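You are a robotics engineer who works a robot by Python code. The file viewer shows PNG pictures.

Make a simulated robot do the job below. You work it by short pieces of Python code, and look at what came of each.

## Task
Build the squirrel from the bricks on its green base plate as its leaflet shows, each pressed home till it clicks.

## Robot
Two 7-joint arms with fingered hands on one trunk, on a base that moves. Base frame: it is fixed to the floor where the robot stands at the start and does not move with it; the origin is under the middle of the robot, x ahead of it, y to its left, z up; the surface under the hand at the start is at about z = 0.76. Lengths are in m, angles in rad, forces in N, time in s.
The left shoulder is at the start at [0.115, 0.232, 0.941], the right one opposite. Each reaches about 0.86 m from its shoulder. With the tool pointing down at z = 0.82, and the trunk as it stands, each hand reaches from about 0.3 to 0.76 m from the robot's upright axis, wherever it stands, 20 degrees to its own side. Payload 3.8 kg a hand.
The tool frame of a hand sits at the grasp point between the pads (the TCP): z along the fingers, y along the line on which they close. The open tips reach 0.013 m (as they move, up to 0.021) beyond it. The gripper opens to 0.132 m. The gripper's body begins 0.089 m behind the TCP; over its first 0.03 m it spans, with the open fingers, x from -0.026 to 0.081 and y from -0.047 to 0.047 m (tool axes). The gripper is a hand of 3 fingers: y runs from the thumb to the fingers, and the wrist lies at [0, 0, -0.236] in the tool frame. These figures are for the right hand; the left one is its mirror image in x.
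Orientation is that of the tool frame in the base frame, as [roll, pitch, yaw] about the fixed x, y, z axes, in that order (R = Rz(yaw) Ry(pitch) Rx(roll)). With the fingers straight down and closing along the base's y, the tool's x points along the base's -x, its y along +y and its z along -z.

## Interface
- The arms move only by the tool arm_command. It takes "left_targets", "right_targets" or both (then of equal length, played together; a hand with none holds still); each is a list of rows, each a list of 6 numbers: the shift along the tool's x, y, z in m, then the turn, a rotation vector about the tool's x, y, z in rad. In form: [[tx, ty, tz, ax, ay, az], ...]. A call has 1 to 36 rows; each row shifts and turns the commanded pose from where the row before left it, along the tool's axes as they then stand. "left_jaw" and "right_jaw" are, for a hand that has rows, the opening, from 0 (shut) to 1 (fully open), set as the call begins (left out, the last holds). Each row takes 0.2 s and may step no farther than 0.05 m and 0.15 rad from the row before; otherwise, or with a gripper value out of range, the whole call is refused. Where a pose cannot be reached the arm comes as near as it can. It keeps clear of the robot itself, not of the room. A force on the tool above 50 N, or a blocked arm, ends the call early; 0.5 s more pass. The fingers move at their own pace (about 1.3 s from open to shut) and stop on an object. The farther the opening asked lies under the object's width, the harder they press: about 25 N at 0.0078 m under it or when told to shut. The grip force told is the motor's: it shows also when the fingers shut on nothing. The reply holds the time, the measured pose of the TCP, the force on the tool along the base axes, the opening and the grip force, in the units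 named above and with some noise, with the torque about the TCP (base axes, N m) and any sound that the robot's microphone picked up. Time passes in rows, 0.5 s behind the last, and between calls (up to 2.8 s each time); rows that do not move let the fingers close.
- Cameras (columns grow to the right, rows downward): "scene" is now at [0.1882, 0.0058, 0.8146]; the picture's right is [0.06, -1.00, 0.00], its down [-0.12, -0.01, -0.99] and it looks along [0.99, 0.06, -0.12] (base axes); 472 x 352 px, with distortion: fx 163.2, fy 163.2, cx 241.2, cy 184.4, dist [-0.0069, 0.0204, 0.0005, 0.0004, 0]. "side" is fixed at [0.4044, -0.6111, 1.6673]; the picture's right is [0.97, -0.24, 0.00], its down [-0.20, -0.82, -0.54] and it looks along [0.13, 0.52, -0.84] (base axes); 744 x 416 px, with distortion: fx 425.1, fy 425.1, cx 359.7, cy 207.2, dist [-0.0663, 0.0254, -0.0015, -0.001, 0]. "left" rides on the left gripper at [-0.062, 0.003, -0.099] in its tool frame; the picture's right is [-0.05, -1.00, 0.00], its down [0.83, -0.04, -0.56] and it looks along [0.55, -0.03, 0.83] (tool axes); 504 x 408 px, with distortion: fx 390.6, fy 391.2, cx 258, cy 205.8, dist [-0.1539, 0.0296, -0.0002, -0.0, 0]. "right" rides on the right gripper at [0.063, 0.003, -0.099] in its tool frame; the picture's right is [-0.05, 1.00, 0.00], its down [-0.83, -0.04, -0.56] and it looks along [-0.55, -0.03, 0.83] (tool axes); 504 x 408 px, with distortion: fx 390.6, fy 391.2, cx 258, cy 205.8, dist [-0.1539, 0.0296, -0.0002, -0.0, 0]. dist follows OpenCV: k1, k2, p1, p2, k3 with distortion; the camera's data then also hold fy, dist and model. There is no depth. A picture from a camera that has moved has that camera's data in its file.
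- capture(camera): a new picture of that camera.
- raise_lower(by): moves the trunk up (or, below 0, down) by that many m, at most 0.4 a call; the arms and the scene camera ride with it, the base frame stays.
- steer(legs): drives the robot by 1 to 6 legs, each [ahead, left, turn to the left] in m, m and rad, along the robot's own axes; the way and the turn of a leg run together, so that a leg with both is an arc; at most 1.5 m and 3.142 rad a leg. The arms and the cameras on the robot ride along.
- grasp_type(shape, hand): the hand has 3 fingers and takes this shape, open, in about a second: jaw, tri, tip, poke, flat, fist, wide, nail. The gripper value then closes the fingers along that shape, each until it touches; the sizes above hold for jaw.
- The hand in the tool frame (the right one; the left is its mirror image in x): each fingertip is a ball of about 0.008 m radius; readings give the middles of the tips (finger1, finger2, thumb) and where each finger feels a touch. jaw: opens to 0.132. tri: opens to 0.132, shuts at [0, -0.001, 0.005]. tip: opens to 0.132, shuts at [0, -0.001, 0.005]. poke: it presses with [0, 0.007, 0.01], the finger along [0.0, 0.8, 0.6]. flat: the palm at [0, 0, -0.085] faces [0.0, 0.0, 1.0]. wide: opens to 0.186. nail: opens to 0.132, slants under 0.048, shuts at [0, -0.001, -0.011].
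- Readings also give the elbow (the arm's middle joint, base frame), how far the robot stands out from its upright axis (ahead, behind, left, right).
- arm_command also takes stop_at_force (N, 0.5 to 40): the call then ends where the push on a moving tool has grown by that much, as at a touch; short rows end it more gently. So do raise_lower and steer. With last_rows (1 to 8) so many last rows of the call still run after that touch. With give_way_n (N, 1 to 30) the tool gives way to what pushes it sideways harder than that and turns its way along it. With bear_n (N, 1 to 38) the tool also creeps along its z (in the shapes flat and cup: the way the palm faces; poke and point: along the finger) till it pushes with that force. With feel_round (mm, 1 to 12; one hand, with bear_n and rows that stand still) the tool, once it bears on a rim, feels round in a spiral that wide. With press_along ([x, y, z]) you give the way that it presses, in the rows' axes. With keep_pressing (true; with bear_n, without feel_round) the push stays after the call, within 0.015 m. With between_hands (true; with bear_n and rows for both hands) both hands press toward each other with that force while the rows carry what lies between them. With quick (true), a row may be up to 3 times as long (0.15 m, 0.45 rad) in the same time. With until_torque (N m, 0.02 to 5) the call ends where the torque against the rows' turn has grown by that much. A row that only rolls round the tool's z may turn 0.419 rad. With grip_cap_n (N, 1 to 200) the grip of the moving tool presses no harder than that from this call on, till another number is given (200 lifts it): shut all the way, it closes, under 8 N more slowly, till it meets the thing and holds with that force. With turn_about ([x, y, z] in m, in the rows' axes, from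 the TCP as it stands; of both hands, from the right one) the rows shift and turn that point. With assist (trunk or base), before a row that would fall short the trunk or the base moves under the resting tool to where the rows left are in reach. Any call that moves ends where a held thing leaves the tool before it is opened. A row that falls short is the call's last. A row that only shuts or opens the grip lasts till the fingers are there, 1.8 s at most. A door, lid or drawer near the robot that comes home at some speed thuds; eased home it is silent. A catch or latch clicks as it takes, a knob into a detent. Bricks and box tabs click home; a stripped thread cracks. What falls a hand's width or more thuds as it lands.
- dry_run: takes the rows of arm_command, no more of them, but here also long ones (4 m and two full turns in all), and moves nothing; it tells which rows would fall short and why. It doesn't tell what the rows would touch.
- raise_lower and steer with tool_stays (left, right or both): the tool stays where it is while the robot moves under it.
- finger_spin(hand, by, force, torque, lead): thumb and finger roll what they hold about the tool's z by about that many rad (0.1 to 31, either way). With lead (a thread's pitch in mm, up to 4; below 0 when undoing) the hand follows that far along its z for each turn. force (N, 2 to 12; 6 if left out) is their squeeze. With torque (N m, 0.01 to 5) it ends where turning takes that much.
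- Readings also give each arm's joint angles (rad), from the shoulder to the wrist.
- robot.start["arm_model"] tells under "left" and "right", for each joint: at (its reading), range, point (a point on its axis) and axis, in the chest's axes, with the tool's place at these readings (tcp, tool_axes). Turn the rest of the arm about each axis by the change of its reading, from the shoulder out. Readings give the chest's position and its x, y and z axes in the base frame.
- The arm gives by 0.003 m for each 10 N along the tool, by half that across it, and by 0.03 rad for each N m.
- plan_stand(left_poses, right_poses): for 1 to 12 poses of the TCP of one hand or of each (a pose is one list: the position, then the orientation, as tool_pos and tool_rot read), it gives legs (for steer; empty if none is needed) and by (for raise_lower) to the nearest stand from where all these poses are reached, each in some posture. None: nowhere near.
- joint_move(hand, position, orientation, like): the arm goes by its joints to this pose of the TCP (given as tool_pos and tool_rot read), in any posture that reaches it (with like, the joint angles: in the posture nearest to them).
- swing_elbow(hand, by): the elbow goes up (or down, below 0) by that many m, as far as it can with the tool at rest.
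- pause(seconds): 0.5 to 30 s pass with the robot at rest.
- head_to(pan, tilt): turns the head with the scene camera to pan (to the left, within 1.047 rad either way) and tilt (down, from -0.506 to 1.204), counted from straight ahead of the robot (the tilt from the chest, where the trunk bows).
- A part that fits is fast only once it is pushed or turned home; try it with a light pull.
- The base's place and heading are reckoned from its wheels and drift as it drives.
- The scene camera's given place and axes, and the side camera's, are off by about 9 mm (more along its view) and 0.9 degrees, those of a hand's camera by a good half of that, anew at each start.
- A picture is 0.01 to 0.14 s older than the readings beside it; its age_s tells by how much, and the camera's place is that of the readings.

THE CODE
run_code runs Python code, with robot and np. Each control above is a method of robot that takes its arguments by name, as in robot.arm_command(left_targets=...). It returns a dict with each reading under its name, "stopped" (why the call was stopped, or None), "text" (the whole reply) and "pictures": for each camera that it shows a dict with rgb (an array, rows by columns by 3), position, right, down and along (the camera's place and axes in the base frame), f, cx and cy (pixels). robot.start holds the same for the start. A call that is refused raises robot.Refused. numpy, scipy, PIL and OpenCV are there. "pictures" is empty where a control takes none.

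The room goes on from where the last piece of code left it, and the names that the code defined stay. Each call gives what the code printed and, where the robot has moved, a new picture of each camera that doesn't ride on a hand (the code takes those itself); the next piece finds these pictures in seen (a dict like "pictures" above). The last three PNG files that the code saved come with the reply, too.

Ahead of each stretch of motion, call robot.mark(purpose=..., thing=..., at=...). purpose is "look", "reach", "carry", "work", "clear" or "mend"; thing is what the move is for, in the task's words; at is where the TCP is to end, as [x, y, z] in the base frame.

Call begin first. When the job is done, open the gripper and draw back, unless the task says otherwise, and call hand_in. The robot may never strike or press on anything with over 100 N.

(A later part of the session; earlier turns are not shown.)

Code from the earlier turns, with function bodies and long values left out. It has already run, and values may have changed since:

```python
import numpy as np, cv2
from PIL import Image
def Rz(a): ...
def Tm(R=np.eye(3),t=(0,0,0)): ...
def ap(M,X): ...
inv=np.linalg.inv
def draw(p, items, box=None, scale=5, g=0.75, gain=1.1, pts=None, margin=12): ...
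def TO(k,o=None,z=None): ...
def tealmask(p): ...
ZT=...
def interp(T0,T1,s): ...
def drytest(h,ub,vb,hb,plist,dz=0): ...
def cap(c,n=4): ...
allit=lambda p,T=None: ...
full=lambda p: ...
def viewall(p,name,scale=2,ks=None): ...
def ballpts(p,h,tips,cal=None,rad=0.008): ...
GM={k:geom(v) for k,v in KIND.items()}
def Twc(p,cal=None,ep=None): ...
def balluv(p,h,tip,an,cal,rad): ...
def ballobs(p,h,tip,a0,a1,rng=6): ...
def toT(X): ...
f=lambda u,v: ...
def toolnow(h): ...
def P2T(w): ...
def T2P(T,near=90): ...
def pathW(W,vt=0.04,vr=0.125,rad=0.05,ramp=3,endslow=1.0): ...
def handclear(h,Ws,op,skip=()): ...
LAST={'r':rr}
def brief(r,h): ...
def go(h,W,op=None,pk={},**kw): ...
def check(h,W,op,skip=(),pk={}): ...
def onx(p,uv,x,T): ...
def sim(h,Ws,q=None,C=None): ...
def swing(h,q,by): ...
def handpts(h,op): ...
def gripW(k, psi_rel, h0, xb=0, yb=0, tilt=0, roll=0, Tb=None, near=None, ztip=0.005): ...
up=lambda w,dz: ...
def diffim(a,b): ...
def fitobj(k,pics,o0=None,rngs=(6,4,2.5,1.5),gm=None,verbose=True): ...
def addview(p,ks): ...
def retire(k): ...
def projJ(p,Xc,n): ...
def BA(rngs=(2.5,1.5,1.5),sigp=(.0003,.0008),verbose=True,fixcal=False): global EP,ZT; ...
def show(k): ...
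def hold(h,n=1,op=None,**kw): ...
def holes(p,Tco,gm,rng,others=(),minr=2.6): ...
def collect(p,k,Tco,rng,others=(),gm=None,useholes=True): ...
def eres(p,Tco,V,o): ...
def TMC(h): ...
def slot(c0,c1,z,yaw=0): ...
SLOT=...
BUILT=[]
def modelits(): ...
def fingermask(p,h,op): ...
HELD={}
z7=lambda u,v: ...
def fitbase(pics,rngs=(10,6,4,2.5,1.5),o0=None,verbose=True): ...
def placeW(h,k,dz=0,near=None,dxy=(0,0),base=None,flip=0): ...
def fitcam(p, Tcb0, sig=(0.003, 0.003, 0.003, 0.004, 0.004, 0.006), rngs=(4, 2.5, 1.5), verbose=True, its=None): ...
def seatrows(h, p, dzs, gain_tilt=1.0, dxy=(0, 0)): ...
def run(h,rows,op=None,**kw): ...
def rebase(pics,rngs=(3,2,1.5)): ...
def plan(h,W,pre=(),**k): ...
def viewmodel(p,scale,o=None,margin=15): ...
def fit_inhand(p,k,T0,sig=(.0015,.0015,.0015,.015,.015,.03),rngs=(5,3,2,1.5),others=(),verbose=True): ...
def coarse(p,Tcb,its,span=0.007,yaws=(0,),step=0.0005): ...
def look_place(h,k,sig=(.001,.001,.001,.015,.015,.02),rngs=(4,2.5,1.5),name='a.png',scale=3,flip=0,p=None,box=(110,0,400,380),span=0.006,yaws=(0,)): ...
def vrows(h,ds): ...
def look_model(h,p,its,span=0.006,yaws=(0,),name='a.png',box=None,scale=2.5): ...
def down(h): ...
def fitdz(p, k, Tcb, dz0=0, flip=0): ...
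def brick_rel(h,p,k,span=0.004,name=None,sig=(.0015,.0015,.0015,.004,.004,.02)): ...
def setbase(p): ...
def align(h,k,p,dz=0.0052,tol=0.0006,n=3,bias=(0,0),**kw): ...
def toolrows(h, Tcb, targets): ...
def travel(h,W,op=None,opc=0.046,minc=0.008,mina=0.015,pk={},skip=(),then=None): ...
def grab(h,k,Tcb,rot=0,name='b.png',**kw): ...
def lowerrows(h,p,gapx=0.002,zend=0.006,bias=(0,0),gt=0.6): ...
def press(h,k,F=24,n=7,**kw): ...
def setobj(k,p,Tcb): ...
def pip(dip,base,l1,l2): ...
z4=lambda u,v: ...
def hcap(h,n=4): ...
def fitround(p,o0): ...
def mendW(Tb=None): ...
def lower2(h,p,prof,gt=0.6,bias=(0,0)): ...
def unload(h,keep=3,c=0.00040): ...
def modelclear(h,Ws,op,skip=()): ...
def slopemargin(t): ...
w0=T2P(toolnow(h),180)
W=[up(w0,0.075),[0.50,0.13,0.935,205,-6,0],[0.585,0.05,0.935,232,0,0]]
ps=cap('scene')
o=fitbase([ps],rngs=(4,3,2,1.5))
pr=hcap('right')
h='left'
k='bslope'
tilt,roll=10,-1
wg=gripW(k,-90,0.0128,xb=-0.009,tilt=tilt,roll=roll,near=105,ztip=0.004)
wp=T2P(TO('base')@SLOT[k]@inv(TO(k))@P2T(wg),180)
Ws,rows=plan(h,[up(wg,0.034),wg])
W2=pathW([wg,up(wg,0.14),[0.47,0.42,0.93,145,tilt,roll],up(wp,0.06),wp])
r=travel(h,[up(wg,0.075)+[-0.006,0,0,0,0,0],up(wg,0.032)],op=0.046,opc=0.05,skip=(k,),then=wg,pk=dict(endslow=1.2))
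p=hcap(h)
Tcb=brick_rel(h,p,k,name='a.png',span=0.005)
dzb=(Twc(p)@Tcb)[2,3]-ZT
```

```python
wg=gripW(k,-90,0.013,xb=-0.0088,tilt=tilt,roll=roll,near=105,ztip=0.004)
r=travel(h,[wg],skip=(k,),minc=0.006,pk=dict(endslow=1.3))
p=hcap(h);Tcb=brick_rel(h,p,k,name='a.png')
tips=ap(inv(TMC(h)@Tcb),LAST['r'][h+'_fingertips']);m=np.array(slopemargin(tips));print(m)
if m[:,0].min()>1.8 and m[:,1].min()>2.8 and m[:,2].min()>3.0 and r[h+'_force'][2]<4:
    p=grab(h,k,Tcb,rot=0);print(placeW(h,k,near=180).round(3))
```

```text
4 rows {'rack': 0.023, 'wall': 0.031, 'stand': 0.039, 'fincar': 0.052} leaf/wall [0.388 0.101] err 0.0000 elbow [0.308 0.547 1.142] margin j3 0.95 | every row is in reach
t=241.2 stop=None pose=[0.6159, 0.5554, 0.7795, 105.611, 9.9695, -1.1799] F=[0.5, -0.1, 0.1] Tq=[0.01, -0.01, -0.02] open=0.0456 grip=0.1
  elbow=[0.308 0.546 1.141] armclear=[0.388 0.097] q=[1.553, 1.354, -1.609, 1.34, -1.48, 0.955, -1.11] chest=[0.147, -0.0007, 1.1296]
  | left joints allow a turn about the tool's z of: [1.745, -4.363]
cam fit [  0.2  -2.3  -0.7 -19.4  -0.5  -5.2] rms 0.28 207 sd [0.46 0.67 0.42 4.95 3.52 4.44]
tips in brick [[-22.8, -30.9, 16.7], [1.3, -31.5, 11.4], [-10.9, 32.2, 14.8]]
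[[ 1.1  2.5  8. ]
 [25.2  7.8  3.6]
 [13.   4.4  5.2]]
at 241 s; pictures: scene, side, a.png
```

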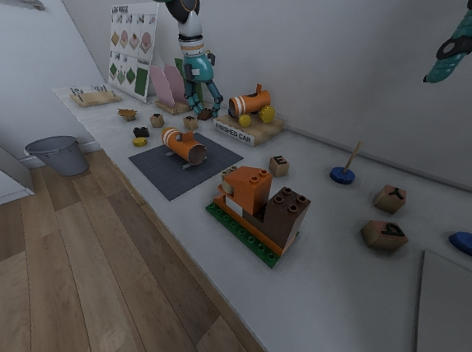

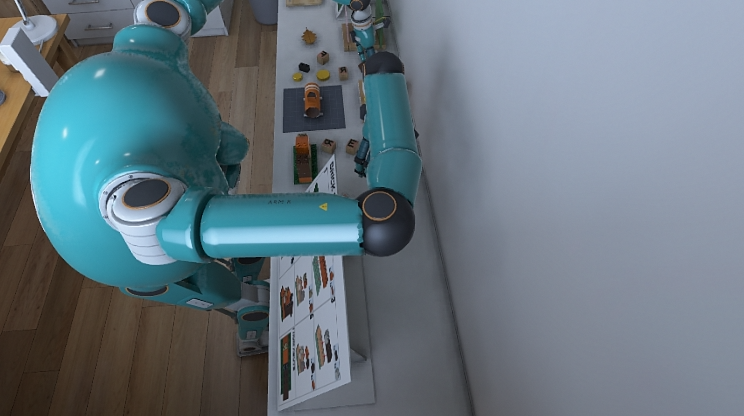

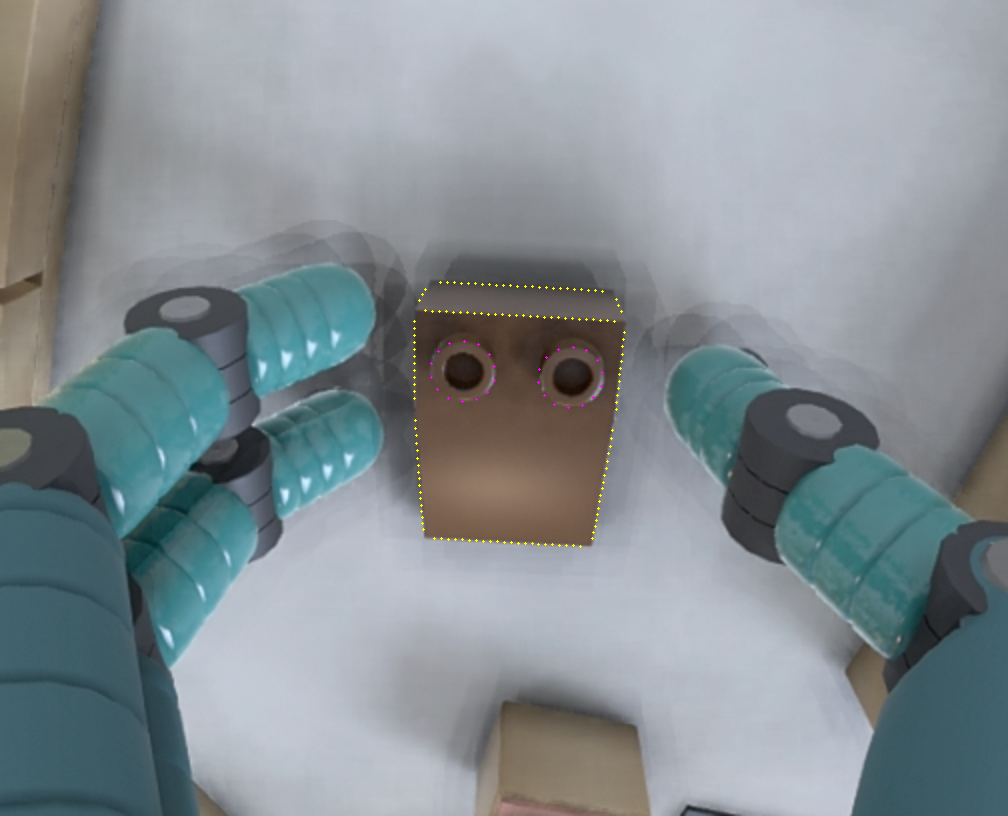

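```python
A=inv(TMC(h)@Tcb);Rl=A[:3,:3].T
r=run(h,[list(Rl@[0.002,0,-0.0018])+[0,0,0]])
p=hcap(h);Tcb=brick_rel(h,p,k,name='a.png')
tips=ap(inv(TMC(h)@Tcb),LAST['r'][h+'_fingertips']);m=np.array(slopemargin(tips));print(m)
if m[:,0].min()>1.8 and m[:,1].min()>2.8 and m[:,2].min()>3.0 and r[h+'_force'][2]<4:
    p=grab(h,k,Tcb,rot=0);print(placeW(h,k,near=180).round(3))
```

```text
t=241.7 stop=None pose=[0.616, 0.5551, 0.7773, 105.611, 9.9695, -1.1799] F=[-0.2, 0.1, 0.1] Tq=[-0.01, -0.01, 0.0] open=0.0456 grip=0.0
  elbow=[0.308 0.547 1.141] armclear=[0.388 0.099] q=[1.55, 1.356, -1.611, 1.344, -1.482, 0.948, -1.107] chest=[0.147, -0.0007, 1.1296]
  | left joints allow a turn about the tool's z of: [1.92, -4.014]
cam fit [  0.4  -2.7   0.8 -22.1  -0.8  -6.1] rms 0.24 201 sd [0.46 0.65 0.42 4.94 3.63 4.46]
tips in brick [[-21.6, -31.3, 15.2], [2.5, -31.8, 9.9], [-9.7, 31.8, 13.3]]
[[ 2.3  4.   8.9]
 [26.4  9.3  4.6]
 [14.2  5.9  6.1]]
t=243.0 stop=None pose=[0.6161, 0.5549, 0.7773, 105.611, 9.9695, -1.1799] F=[-0.4, -0.5, -0.1] Tq=[0.01, -0.01, -0.02] open=0.0275 grip=25.2
  elbow=[0.308 0.547 1.141] armclear=[0.388 0.099] q=[1.55, 1.356, -1.611, 1.344, -1.482, 0.949, -1.107] chest=[0.147, -0.0007, 1.1296]
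  | left_mean force: [-0.13, -0.02, 0.37]
  | left_touch: [[-0.0122, 0.0164, 0.0061], [0.0107, 0.0143, 0.0057], [0.0002, -0.0158, 0.0048]]
  | right_mean force: [0.07, 0.24, 0.18]
  | left joints allow a turn about the tool's z of: [1.92, -4.014]
in hand bslope shift mm [-0.31 -0.22  1.23] turn deg [-0.41 -0.88  1.25] rms 0.27 173
tips in brick [[-20.8, -22.1, 13.9], [2.2, -21.7, 10.1], [-8.4, 20.7, 11.8]]
[ 4.04000e-01  1.32000e-01  8.60000e-01  1.78793e+02  1.20800e+01
 -6.74000e-01]
at 243 s; pictures: scene, side, a.png, b.png
```

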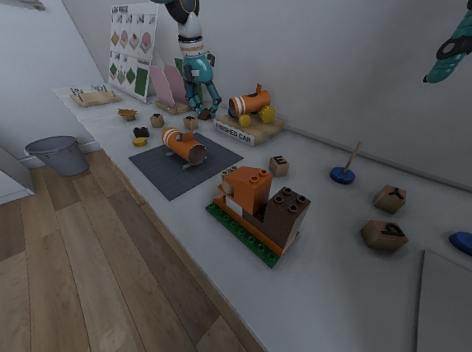

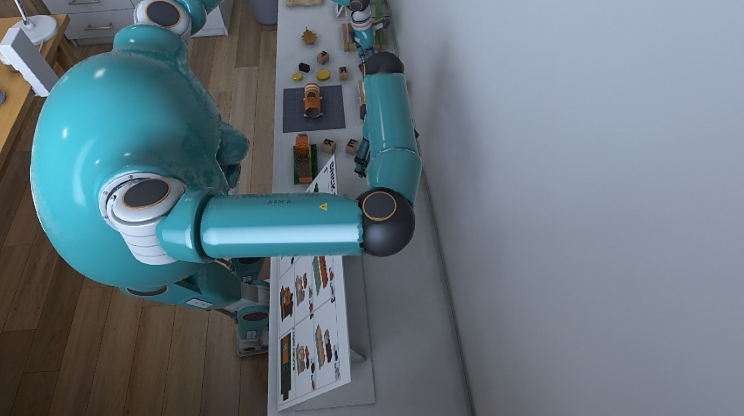

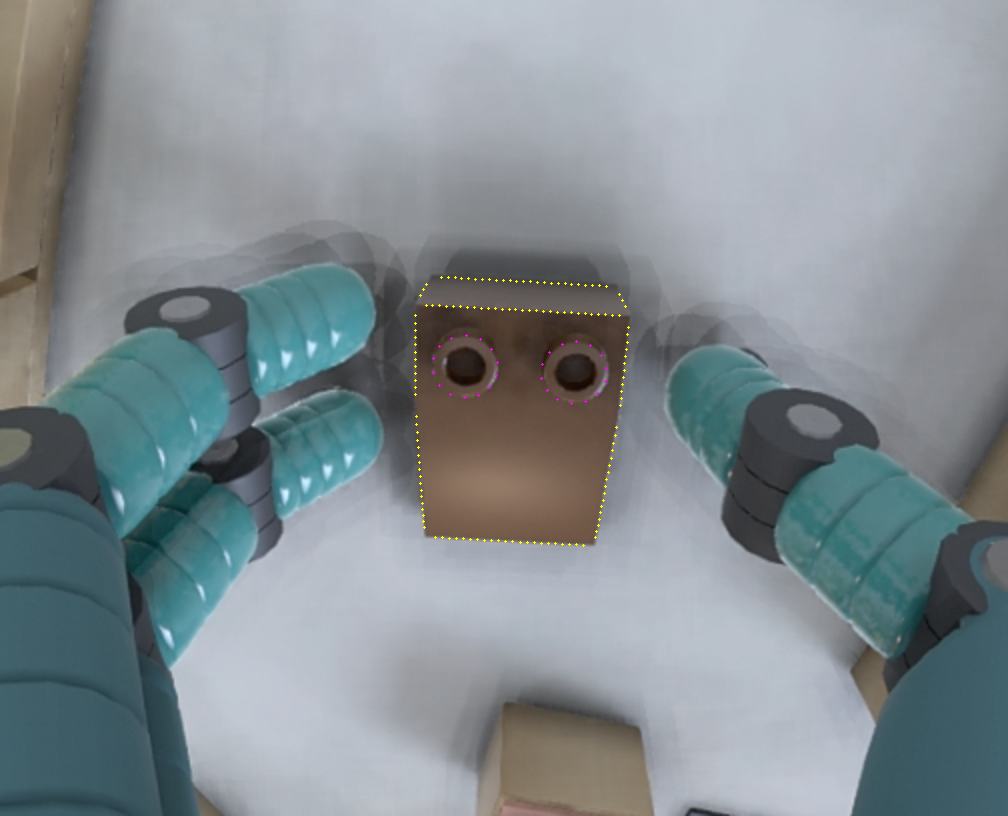

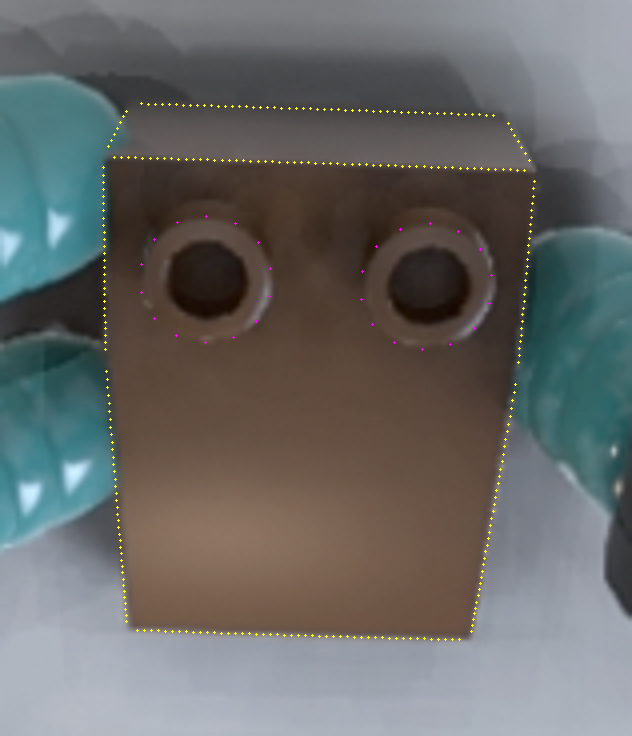

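```python
Tw=Twc(p)@HELD[h];yaw=np.arctan2(Tw[1,0],Tw[0,0]);c=np.array([-0.008,0,0.0192]);Rn=Rz(yaw)
Tn=Tm(Rn,Tw[:3,3]+Tw[:3,:3]@c-Rn@c);T0=inv(Twc(p))@Tn
HELD[h]=fit_inhand(p,k,T0,sig=(.0015,.0015,.001,.003,.002,.03),rngs=(3,2,1.5));print((Twc(p)@HELD[h])[2,3]-ZT)
Image.fromarray(draw(p,[(GM[k],HELD[h])],scale=4,margin=25)).save('b.png')
wp=placeW(h,k,near=180);wph=placeW(h,k,dz=0.024,near=180);print(np.round(wp,3).tolist())
w0=T2P(toolnow(h),105)
W=[up(w0,0.15)+[-0.02,-0.005,0,2,0,0],[0.475,0.42,0.935,142,10,-1],[0.412,0.20,0.925,174,10,-1],up(wph,0.03),wph]
Ws,rows=plan(h,W,pre=(0.006,),endslow=1.3);print(len(rows),handclear(h,Ws,0.028),modelclear(h,Ws,0.028),sim(h,list(Ws)+[wp])[1]);print(np.array2string(Ws[-9:],precision=3,suppress_small=True));print(robot.dry_run(left_targets=rows)['text'][:200])
```

```text
in hand bslope shift mm [-0.2  -0.15  1.4 ] turn deg [-0.07 -1.16 -0.1 ] rms 0.28 175
0.0017823013892996897
[0.405, 0.131, 0.859, 178.789, 11.075, -1.157]
21 {'rack': 0.027, 'wall': 0.03, 'stand': 0.046, 'fincar': 0.054} (0.0209, 'br2', 20) leaf/wall [0.096 0.1  ] err 0.0000 elbow [0.458 0.367 1.179] margin j4 0.08
[[  0.45    0.333   0.931 154.689  10.     -1.   ]
 [  0.439   0.296   0.929 160.079  10.     -1.   ]
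 [  0.429   0.259   0.928 165.47   10.     -1.   ]
 [  0.418   0.222   0.926 170.783  10.017  -1.003]
 [  0.411   0.184   0.922 174.937  10.289  -1.042]
 [  0.407   0.15    0.916 177.486  10.783  -1.114]
 [  0.405   0.132   0.902 178.758  11.069  -1.156]
 [  0.405   0.131   0.887 178.789  11.075  -1.157]
 [  0.405   0.131   0.883 178.789  11.075  -1.157]]
every row is in reach
left fingertips at the last pose, as now bent (base frame): [[0.401, 0.085, 0.881], [0.397, 0.061, 0.876], [0.441, 0.065, 0.878]]
at 243 s; pictures: scene, side, b.png
```

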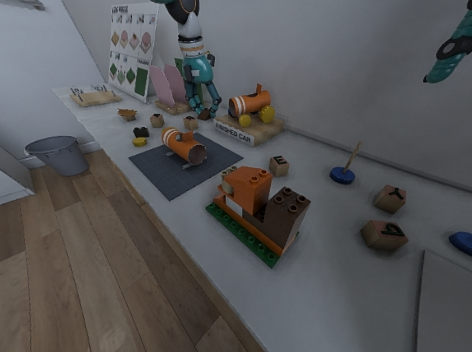

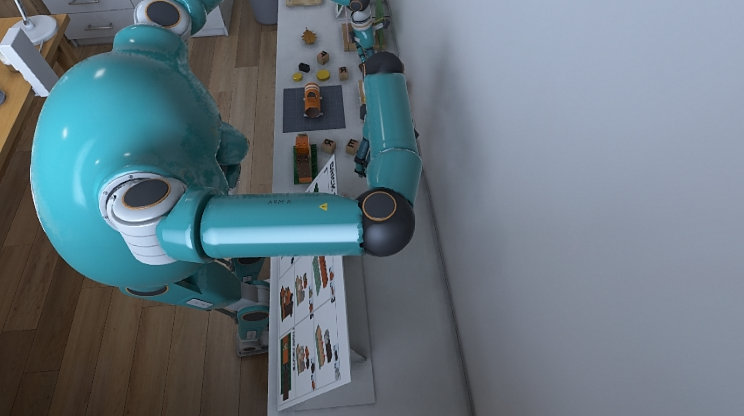

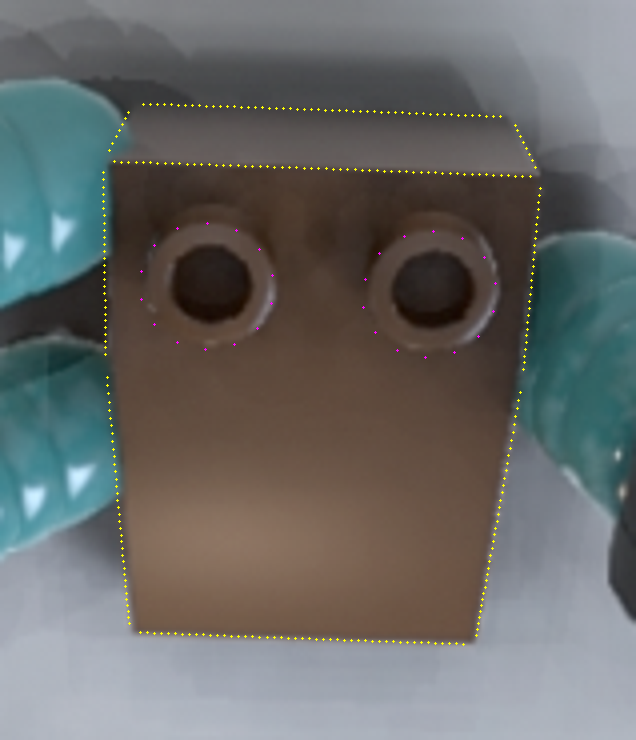

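```python
wph[4]=10.4
W[-2]=up(wph,0.03);W[-1]=wph
robot.mark(purpose='carry',thing='brown slope',at=[round(float(x),3) for x in P2T(wp)[:3,3]])
r=travel(h,W,opc=0.028,pk=dict(pre=(0.006,),endslow=1.5),then=wp)
p=look_place(h,k,box=(80,0,460,408),scale=2.5);setbase(p)
def cross(c,h,k,name,scale=5):
    q=cap(c) if c=='scene' else hcap(c);Tc=inv(Twc(q))@TO('base')
    Image.fromarray(draw(q,[(GM[k],Tc@p['B'])]+[(GM[b],Tc@M) for a,b,M in modelits()],scale=scale,margin=12)).save(name);return q
cross('scene',h,k,'b.png');cross('right',h,k,'c.png');
```

```text
21 rows {'rack': 0.027, 'wall': 0.03, 'stand': 0.046, 'fincar': 0.054} leaf/wall [0.096 0.1  ] err 0.0000 elbow [0.458 0.367 1.179] margin j4 0.08 | every row is in reach
t=247.6 stop=None pose=[0.4027, 0.1337, 0.8808, 178.6631, 10.5424, -1.2372] F=[-0.2, 0.4, -0.6] Tq=[-0.02, 0.0, -0.03] open=0.0276 grip=24.9
  elbow=[0.451 0.373 1.202] armclear=[0.112 0.215] q=[2.035, 0.742, -1.566, 2.311, -1.496, 1.452, 1.799] chest=[0.1472, -0.001, 1.1265]
  | left_touch: [[-0.0126, 0.0164, 0.005], [0.0108, 0.0151, 0.005], [0.0, -0.0162, 0.0025]]
  | left joints allow a turn about the tool's z of: [4.712, -1.222]
in hand bslope shift mm [ 0.06 -0.36  0.32] turn deg [0.75 0.43 0.03] rms 0.29 186
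coarse [ 0.5 -1.   0. ]
cam fit [ 0.5 -0.1 -1.6 -0.9 -2.7 -1.2] rms 0.23 375 sd [0.21 0.37 0.37 2.36 1.19 2.53]
OFF SEAT mm [ 2.1   1.49 22.79] deg [-0.83 -0.04 -0.04]
base [0.4068 0.1808] 90.0
at 248 s; pictures: scene, side, a.png, b.png, c.png
```

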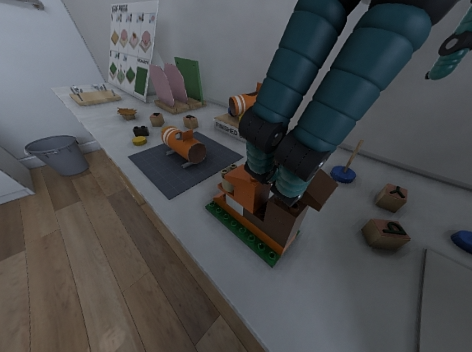

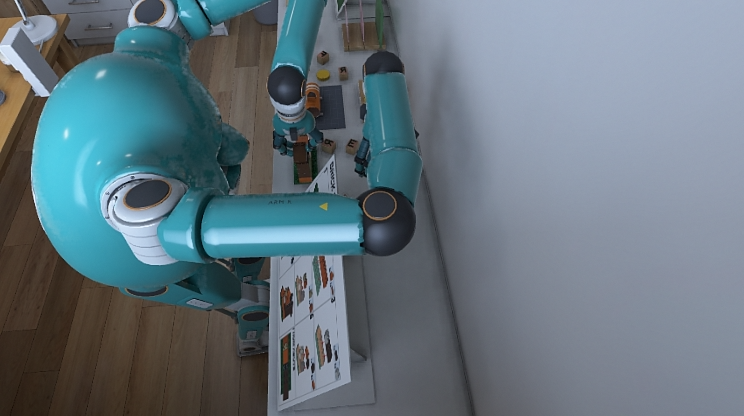

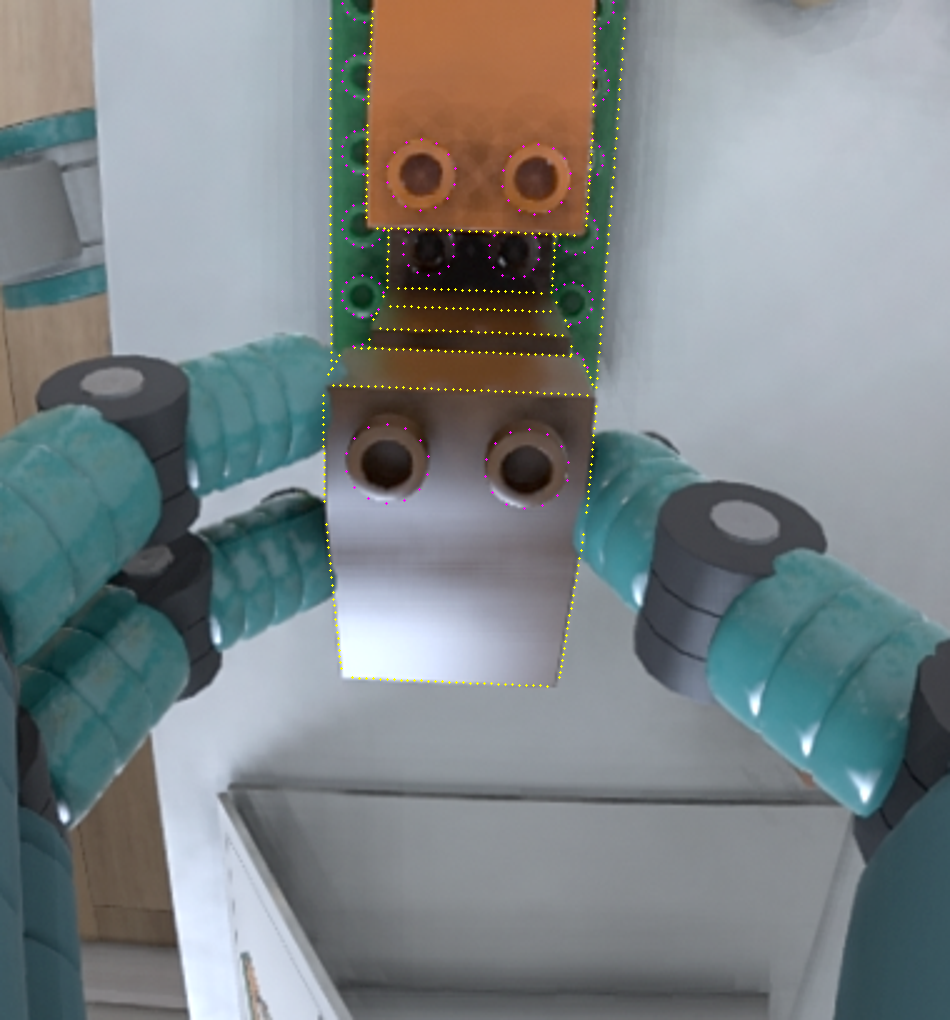

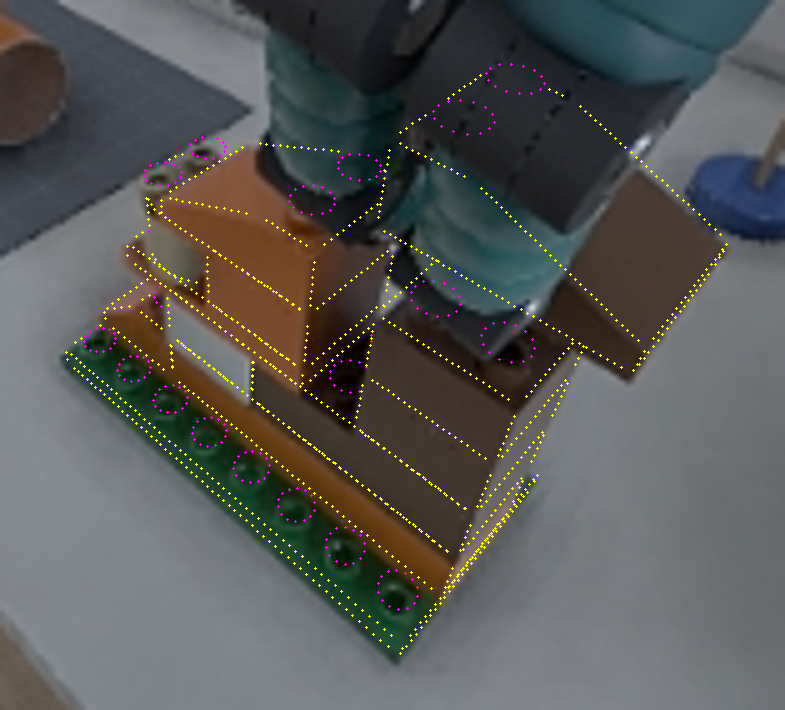

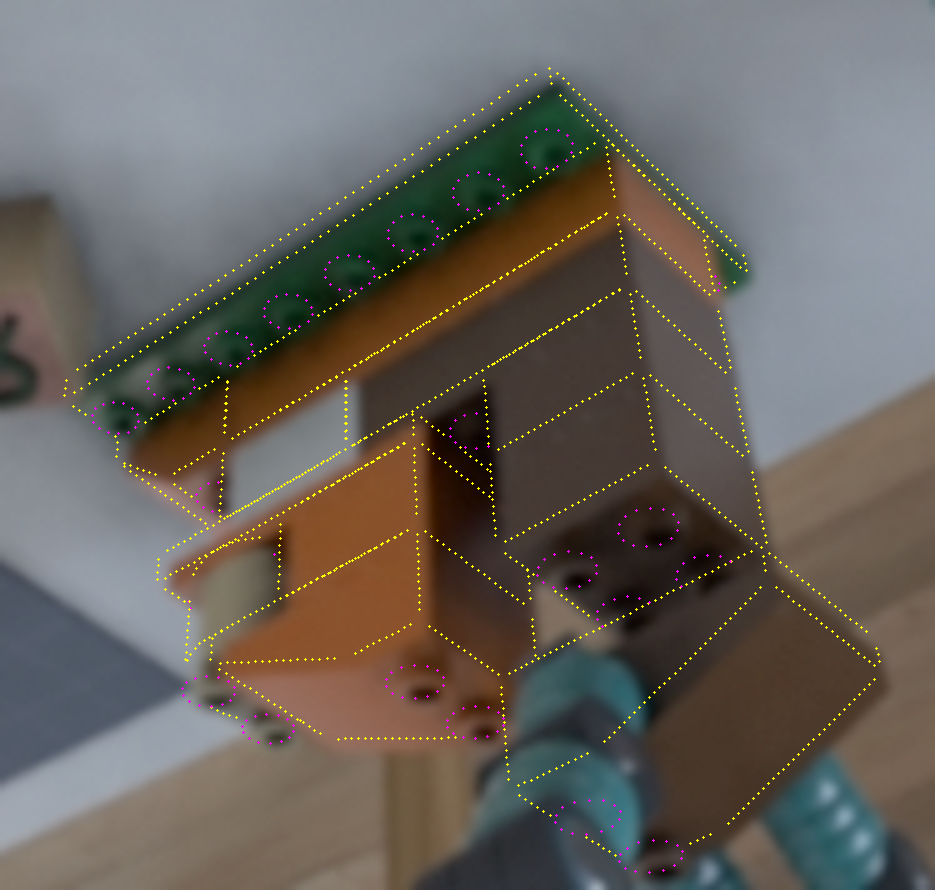

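```python
rows=lowerrows(h,p,gapx=0.0,zend=0.0066,gt=0.5);r=run(h,rows)
p=look_place(h,k,box=(80,0,460,408),scale=2.5,span=0.003)
if np.hypot(*p['e'][:2])>0.00075:
    p,ok=align(h,k,p,dz=0.0056,tol=0.00075,n=1,box=(80,0,460,408),scale=2.5);print(ok)
def cross(c,h,k,name,scale=5):
    q=cap(c) if c=='scene' else hcap(c)
    if c=='scene': q['mask']=tealmask(q)
    T1,d=coarse(q,inv(Twc(q))@TO('base'),modelits(),0.004);Tc=fitcam(q,T1,rngs=(3,2,1.5),sig=(.002,.002,.002,.006,.006,.012))
    Image.fromarray(draw(q,[(GM[k],Tc@p['B'])]+[(GM[b],Tc@M) for a,b,M in modelits()],scale=scale,margin=12)).save(name);return q
cross('right',h,k,'c.png');
```

```text
t=249.0 stop=None pose=[0.4048, 0.1308, 0.8652, 178.7204, 10.1987, -1.4664] F=[0.3, 0.6, -1.3] Tq=[0.03, 0.01, -0.05] open=0.0276 grip=25.5
  elbow=[0.459 0.371 1.188] armclear=[0.1   0.212] q=[2.002, 0.719, -1.588, 2.29, -1.538, 1.438, 1.799] chest=[0.1472, -0.0009, 1.1265]
  | left_touch: [[-0.0122, 0.0161, 0.0048], [0.0114, 0.0146, 0.0053], [0.0002, -0.0164, 0.003]]
  | left joints allow a turn about the tool's z of: [4.712, -1.222]
in hand bslope shift mm [ 0.01 -0.03  0.01] turn deg [ 0.23 -0.03 -0.09] rms 0.26 176
coarse [0. 2. 0.]
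cam fit [ 0.4  0.2 -1.9 -0.5 -4.  -0.7] rms 0.28 377 sd [0.18 0.34 0.31 2.46 1.13 2.49]
OFF SEAT mm [-2.58 -0.57  6.14] deg [-0.73  0.41 -0.04]
   F [-0.1, 0.1, 0.1] None
in hand bslope shift mm [-0.01  0.   -0.03] turn deg [ 0.09 -0.05 -0.02] rms 0.25 180
coarse [0. 2. 0.]
cam fit [ 0.7  0.2 -1.1 -0.3 -3.8 -1.1] rms 0.26 373 sd [0.18 0.34 0.31 2.52 1.13 2.56]
OFF SEAT mm [-0.36 -0.2   5.91] deg [-0.51  0.12 -0.09]
True
cam fit [-0.4  0.8 -2.   3.2  1.2 -0.5] rms 0.2 454 sd [1.33 1.63 1.   4.34 3.54 3.39]
at 250 s; pictures: scene, side, a.png, c.png
```

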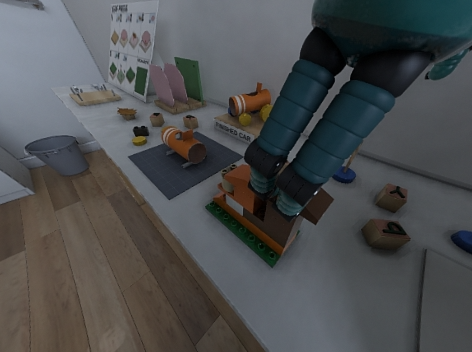

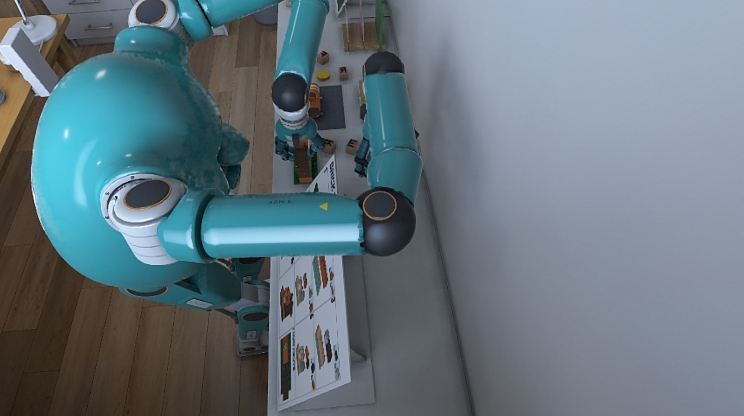

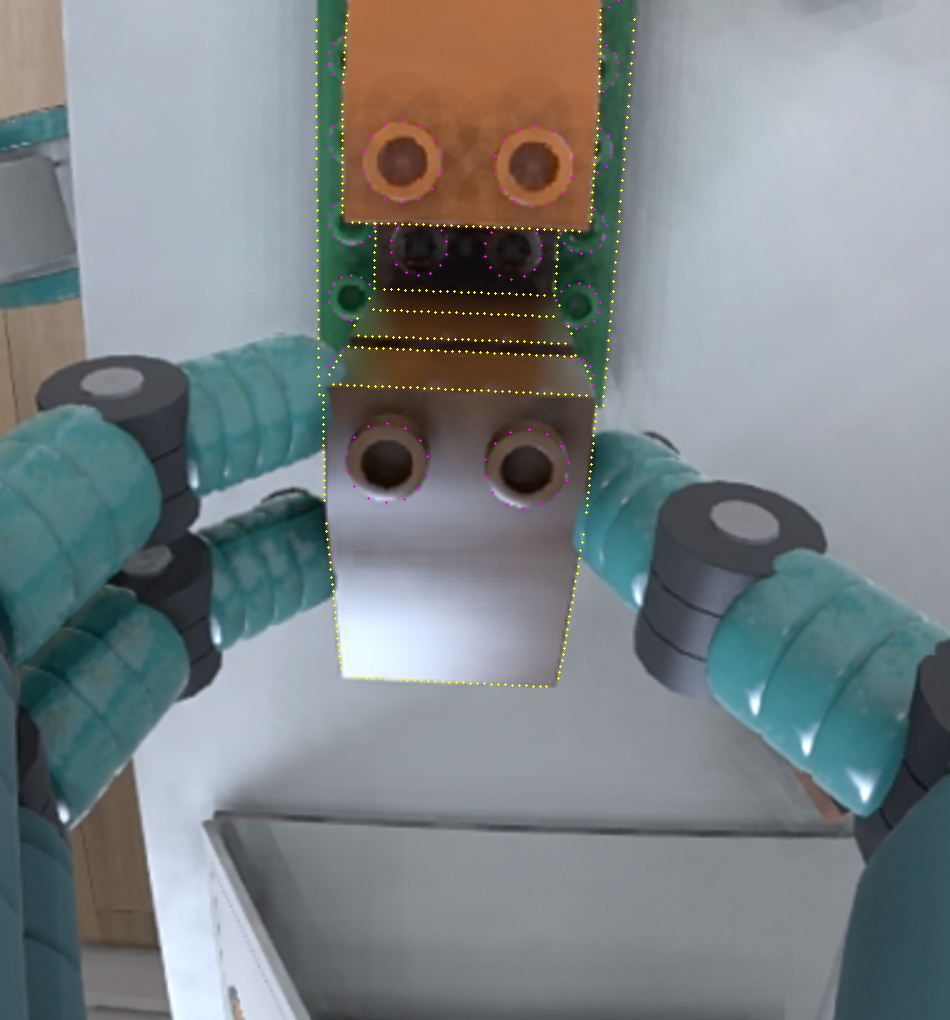

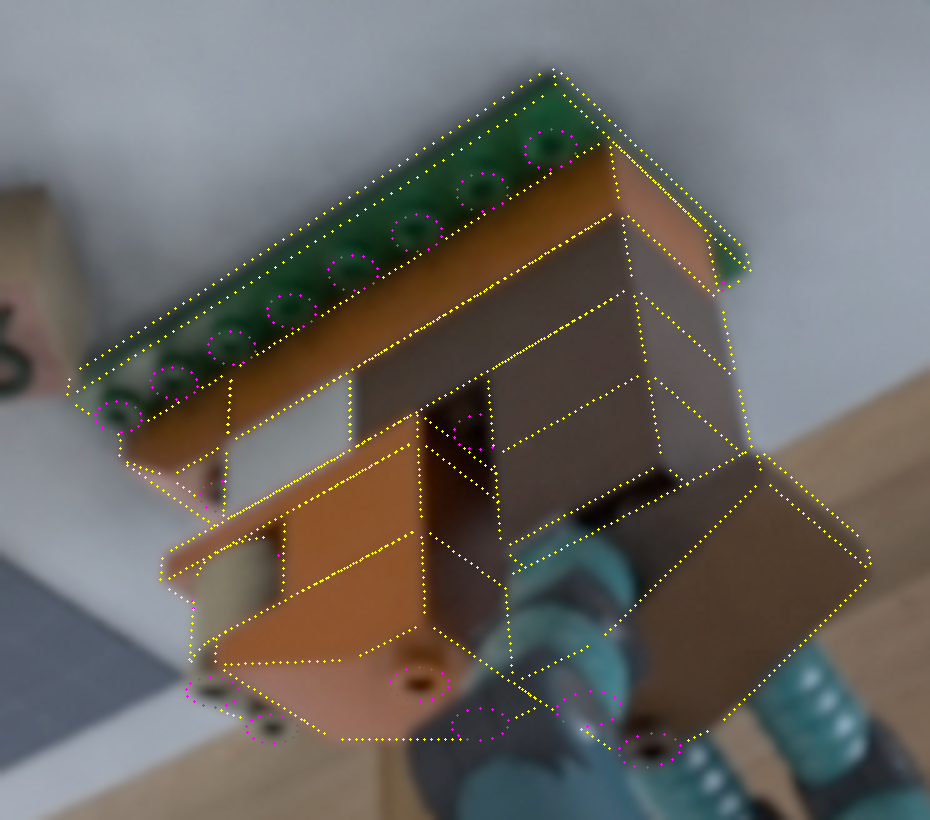

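```python
robot.mark(purpose='work',thing='brown slope',at=[round(float(x),3) for x in P2T(wp)[:3,3]])
r,p=press(h,k,F=24,n=7,box=(80,0,460,408),scale=2.5)
cross('right',h,k,'c.png');
```

```text
t=251.2 stop=None pose=[0.4046, 0.1333, 0.8574, 178.4913, 10.4278, -1.6955] F=[0.3, 3.0, 23.0] Tq=[0.02, 0.04, -0.01] open=0.029 grip=24.7
  elbow=[0.456 0.371 1.18 ] armclear=[0.097 0.212] q=[1.984, 0.712, -1.6, 2.281, -1.559, 1.438, 1.796] chest=[0.1463, 0.0004, 1.1263]
  | left_mean force: [-0.79, 2.14, 15.84]
  | left_touch: [[-0.0133, 0.0155, 0.0041], [0.0112, 0.0149, 0.003], [-0.0001, -0.0159, 0.0032]]
  | right_mean force: [0.11, -0.2, -0.13]
  | left joints allow a turn about the tool's z of: [4.712, -1.222]
  | heard: click
in hand bslope shift mm [ 0.37 -0.43  1.18] turn deg [ 0.04 -0.81 -0.  ] rms 0.19 164
coarse [-1.5  1.5  0. ]
cam fit [ 0.3 -0.  -0.6  1.6 -3.9  1.8] rms 0.28 350 sd [0.17 0.31 0.28 2.46 1.12 2.49]
OFF SEAT mm [-0.86 -0.27 -0.9 ] deg [-0.65  0.94 -0.01]
tips in brick [[-21.7, -21.8, 13.6], [2.2, -20.9, 8.1], [-8.7, 21.0, 10.4]]
cam fit [ 0.2  0.5 -1.2  1.9 -0.5  0.8] rms 0.21 429 sd [1.31 1.5  1.01 4.02 3.5  3.4 ]
at 251 s; pictures: scene, side, a.png, c.png
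```

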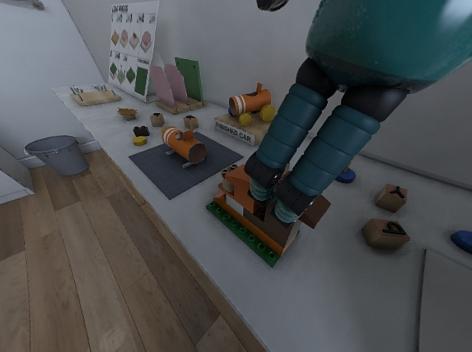

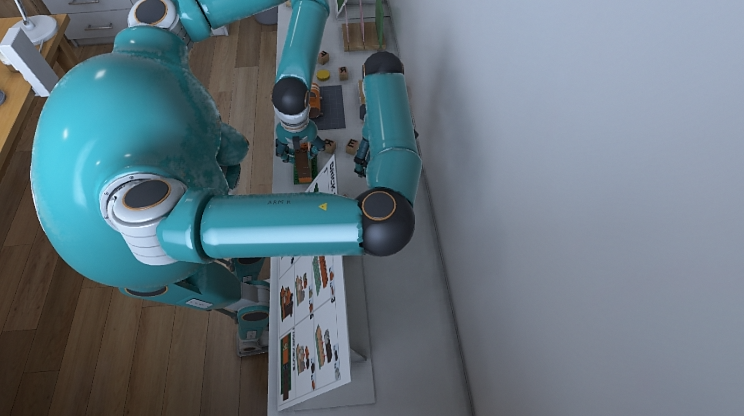

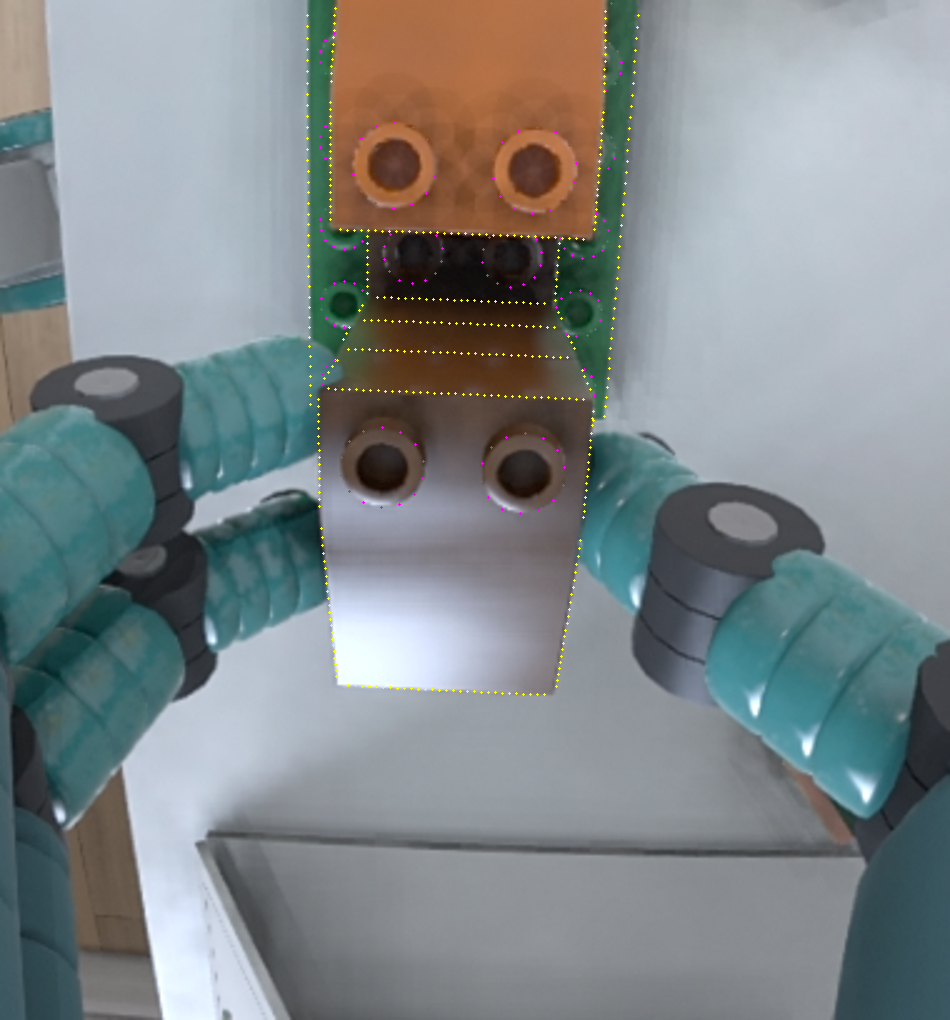

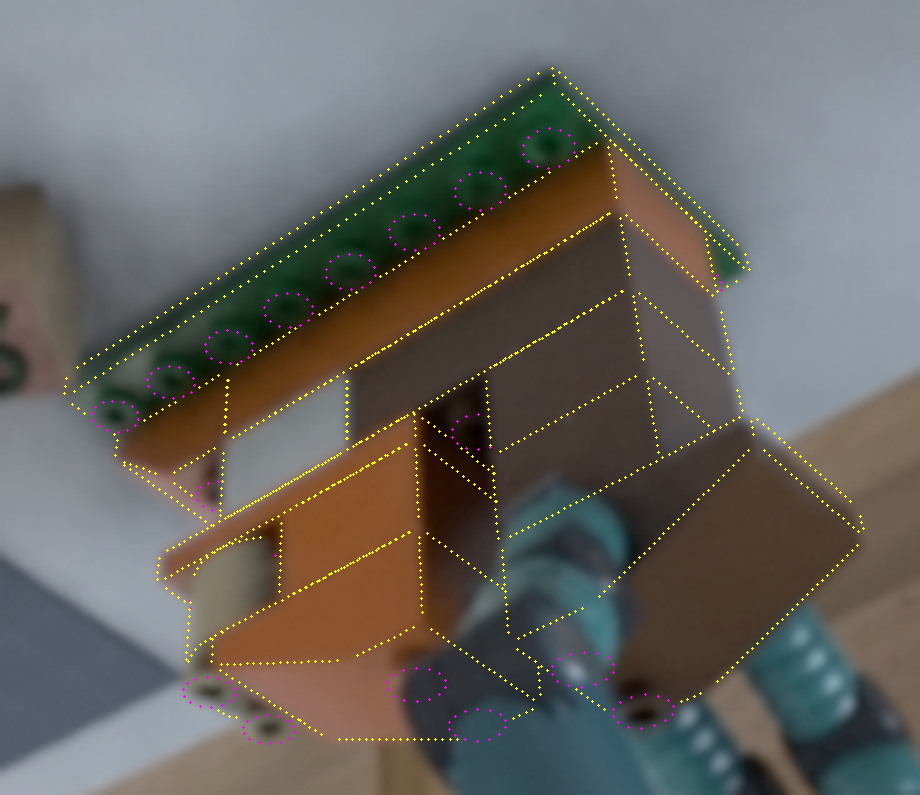

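```python
BUILT.append('bslope');setbase(p)
unload(h);r=hold(h,1,op=0.046)
p=hcap(h);Tcb,o=look_model(h,p,modelits(),name='a.png',scale=2);print((ap(inv(TMC(h)@Tcb),r[h+'_fingertips'])*1000).round(1).tolist());setbase(p)
k='black';w0=T2P(toolnow(h),180)
for tilt,roll in ((0,-2),(5,-2),(5,-3),(8,-2)):
    wg=gripW(k,-90,0.0132,tilt=tilt,roll=roll,near=150,ztip=0.004);wp=T2P(TO('base')@SLOT[k]@Tm(Rz(np.pi))@inv(TO(k))@P2T(wg),180)
    W=[up(w0,0.06),[0.43,0.30,0.915,168,tilt,-3],up(wg,0.125)+[0.004,-0.03,0,2,0,0],up(wg,0.034)]
    Ws,rows=plan(h,W,pre=(0.008,),endslow=1.3);W2=pathW([wg,up(wg,0.135),[0.425,0.32,0.92,170,tilt,roll-1],up(wp,0.055),wp])
    print(tilt,roll,np.round(wg,3).tolist(),np.round(wp,3).tolist(),len(rows));print('  ',handclear(h,list(Ws)+[wg],0.046,skip=(k,)),modelclear(h,Ws[2:],0.046),sim(h,list(Ws)+[wg])[1]);print('  ',handclear(h,W2,0.028,skip=(k,)),modelclear(h,W2[:-2],0.028),sim(h,list(Ws)+list(W2))[1])
```

```text
base [0.405  0.1799] 89.81
t=251.8 stop=None pose=[0.4053, 0.1333, 0.8591, 178.6058, 10.5424, -1.7528] F=[-0.3, 0.2, 4.4] Tq=[-0.03, 0.06, -0.03] open=0.0288 grip=24.9
  elbow=[0.456 0.37  1.18 ] armclear=[0.099 0.212] q=[1.986, 0.716, -1.599, 2.283, -1.553, 1.44, 1.794] chest=[0.1462, 0.0015, 1.127]
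  | left_touch: [[-0.0129, 0.0157, 0.0038], [0.0106, 0.0151, 0.005], [0.0, -0.0156, 0.0025]]
  | left joints allow a turn about the tool's z of: [4.712, -1.222]
t=253.4 stop=None pose=[0.4054, 0.1334, 0.8593, 178.6058, 10.5424, -1.7528] F=[0.1, 0.2, 0.0] Tq=[0.03, -0.01, -0.01] open=0.0468 grip=0.1
  elbow=[0.456 0.37  1.18 ] armclear=[0.099 0.212] q=[1.986, 0.716, -1.599, 2.283, -1.553, 1.44, 1.794] chest=[0.1465, 0.0017, 1.1272]
  | left_mean force: [0.22, -0.11, 0.22]
  | right_mean force: [0.01, -0.02, 0.12]
  | left joints allow a turn about the tool's z of: [4.712, -1.222]
coarse [ 0.  -1.5  0. ]
cam fit [-0.1  0.  -2.2 -4.1 -1.2 -3.9] rms 0.3 559 sd [0.13 0.31 0.16 2.27 0.98 1.04]
base [0.4059 0.1798] 90.0
[[-35.3, 31.6, 95.3], [-57.4, 32.2, 91.4], [-47.3, -31.7, 92.4]]
base [0.4059 0.1798] 90.0
0 -2 [0.408, 0.563, 0.777, 148.864, -0.0, -2.0] [0.406, 0.172, 0.867, 180.0, -0.0, -2.0] 18
   {'y1': 0.007, 'y2': 0.022, 'F': 0.031, 'R2': 0.052} (0.0172, 'bslope', 0) leaf/wall [0.101 0.213] err 0.0000 elbow [0.178 0.581 1.195] margin j4 0.11
   {'y1': 0.017, 'y2': 0.017, 'F': 0.031, 'R2': 0.059} (0.0178, 'bslope', 14) leaf/wall [0.101 0.213] err 0.0000 elbow [0.406 0.462 1.177] margin j4 0.08
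5 -2 [0.407, 0.563, 0.777, 148.864, 5.0, -2.0] [0.406, 0.172, 0.867, 180.0, 5.0, -2.0] 18
   {'y1': 0.007, 'y2': 0.022, 'F': 0.032, 'R2': 0.053} (0.0172, 'bslope', 0) leaf/wall [0.101 0.213] err 0.0000 elbow [0.173 0.581 1.199] margin j4 0.11
   {'y2': 0.017, 'y1': 0.017, 'F': 0.033, 'R2': 0.06} (0.017, 'bslope', 14) leaf/wall [0.101 0.213] err 0.0000 elbow [0.422 0.44  1.18 ] margin j4 0.09
5 -3 [0.408, 0.563, 0.777, 148.864, 5.0, -3.0] [0.406, 0.172, 0.867, 180.0, 5.0, -3.0] 18
   {'y1': 0.006, 'y2': 0.022, 'F': 0.032, 'R2': 0.052} (0.0172, 'bslope', 0) leaf/wall [0.101 0.213] err 0.0000 elbow [0.176 0.581 1.198] margin j4 0.11
   {'y1': 0.016, 'y2': 0.017, 'F': 0.032, 'R2': 0.059} (0.0173, 'bslope', 14) leaf/wall [0.101 0.213] err 0.0000 elbow [0.422 0.44  1.181] margin j4 0.11
8 -2 [0.407, 0.563, 0.777, 148.864, 8.0, -2.0] [0.406, 0.171, 0.867, 180.0, 8.0, -2.0] 18
   {'y1': 0.007, 'y2': 0.022, 'F': 0.032, 'R2': 0.054} (0.0172, 'bslope', 0) leaf/wall [0.101 0.213] err 0.0000 elbow [0.171 0.581 1.2  ] margin j4 0.11
   {'y2': 0.017, 'y1': 0.017, 'F': 0.033, 'R2': 0.06} (0.0165, 'bslope', 14) leaf/wall [0.101 0.213] err 0.0000 elbow [0.43  0.426 1.182] margin j4 0.09
at 253 s; pictures: scene, side, a.png
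```

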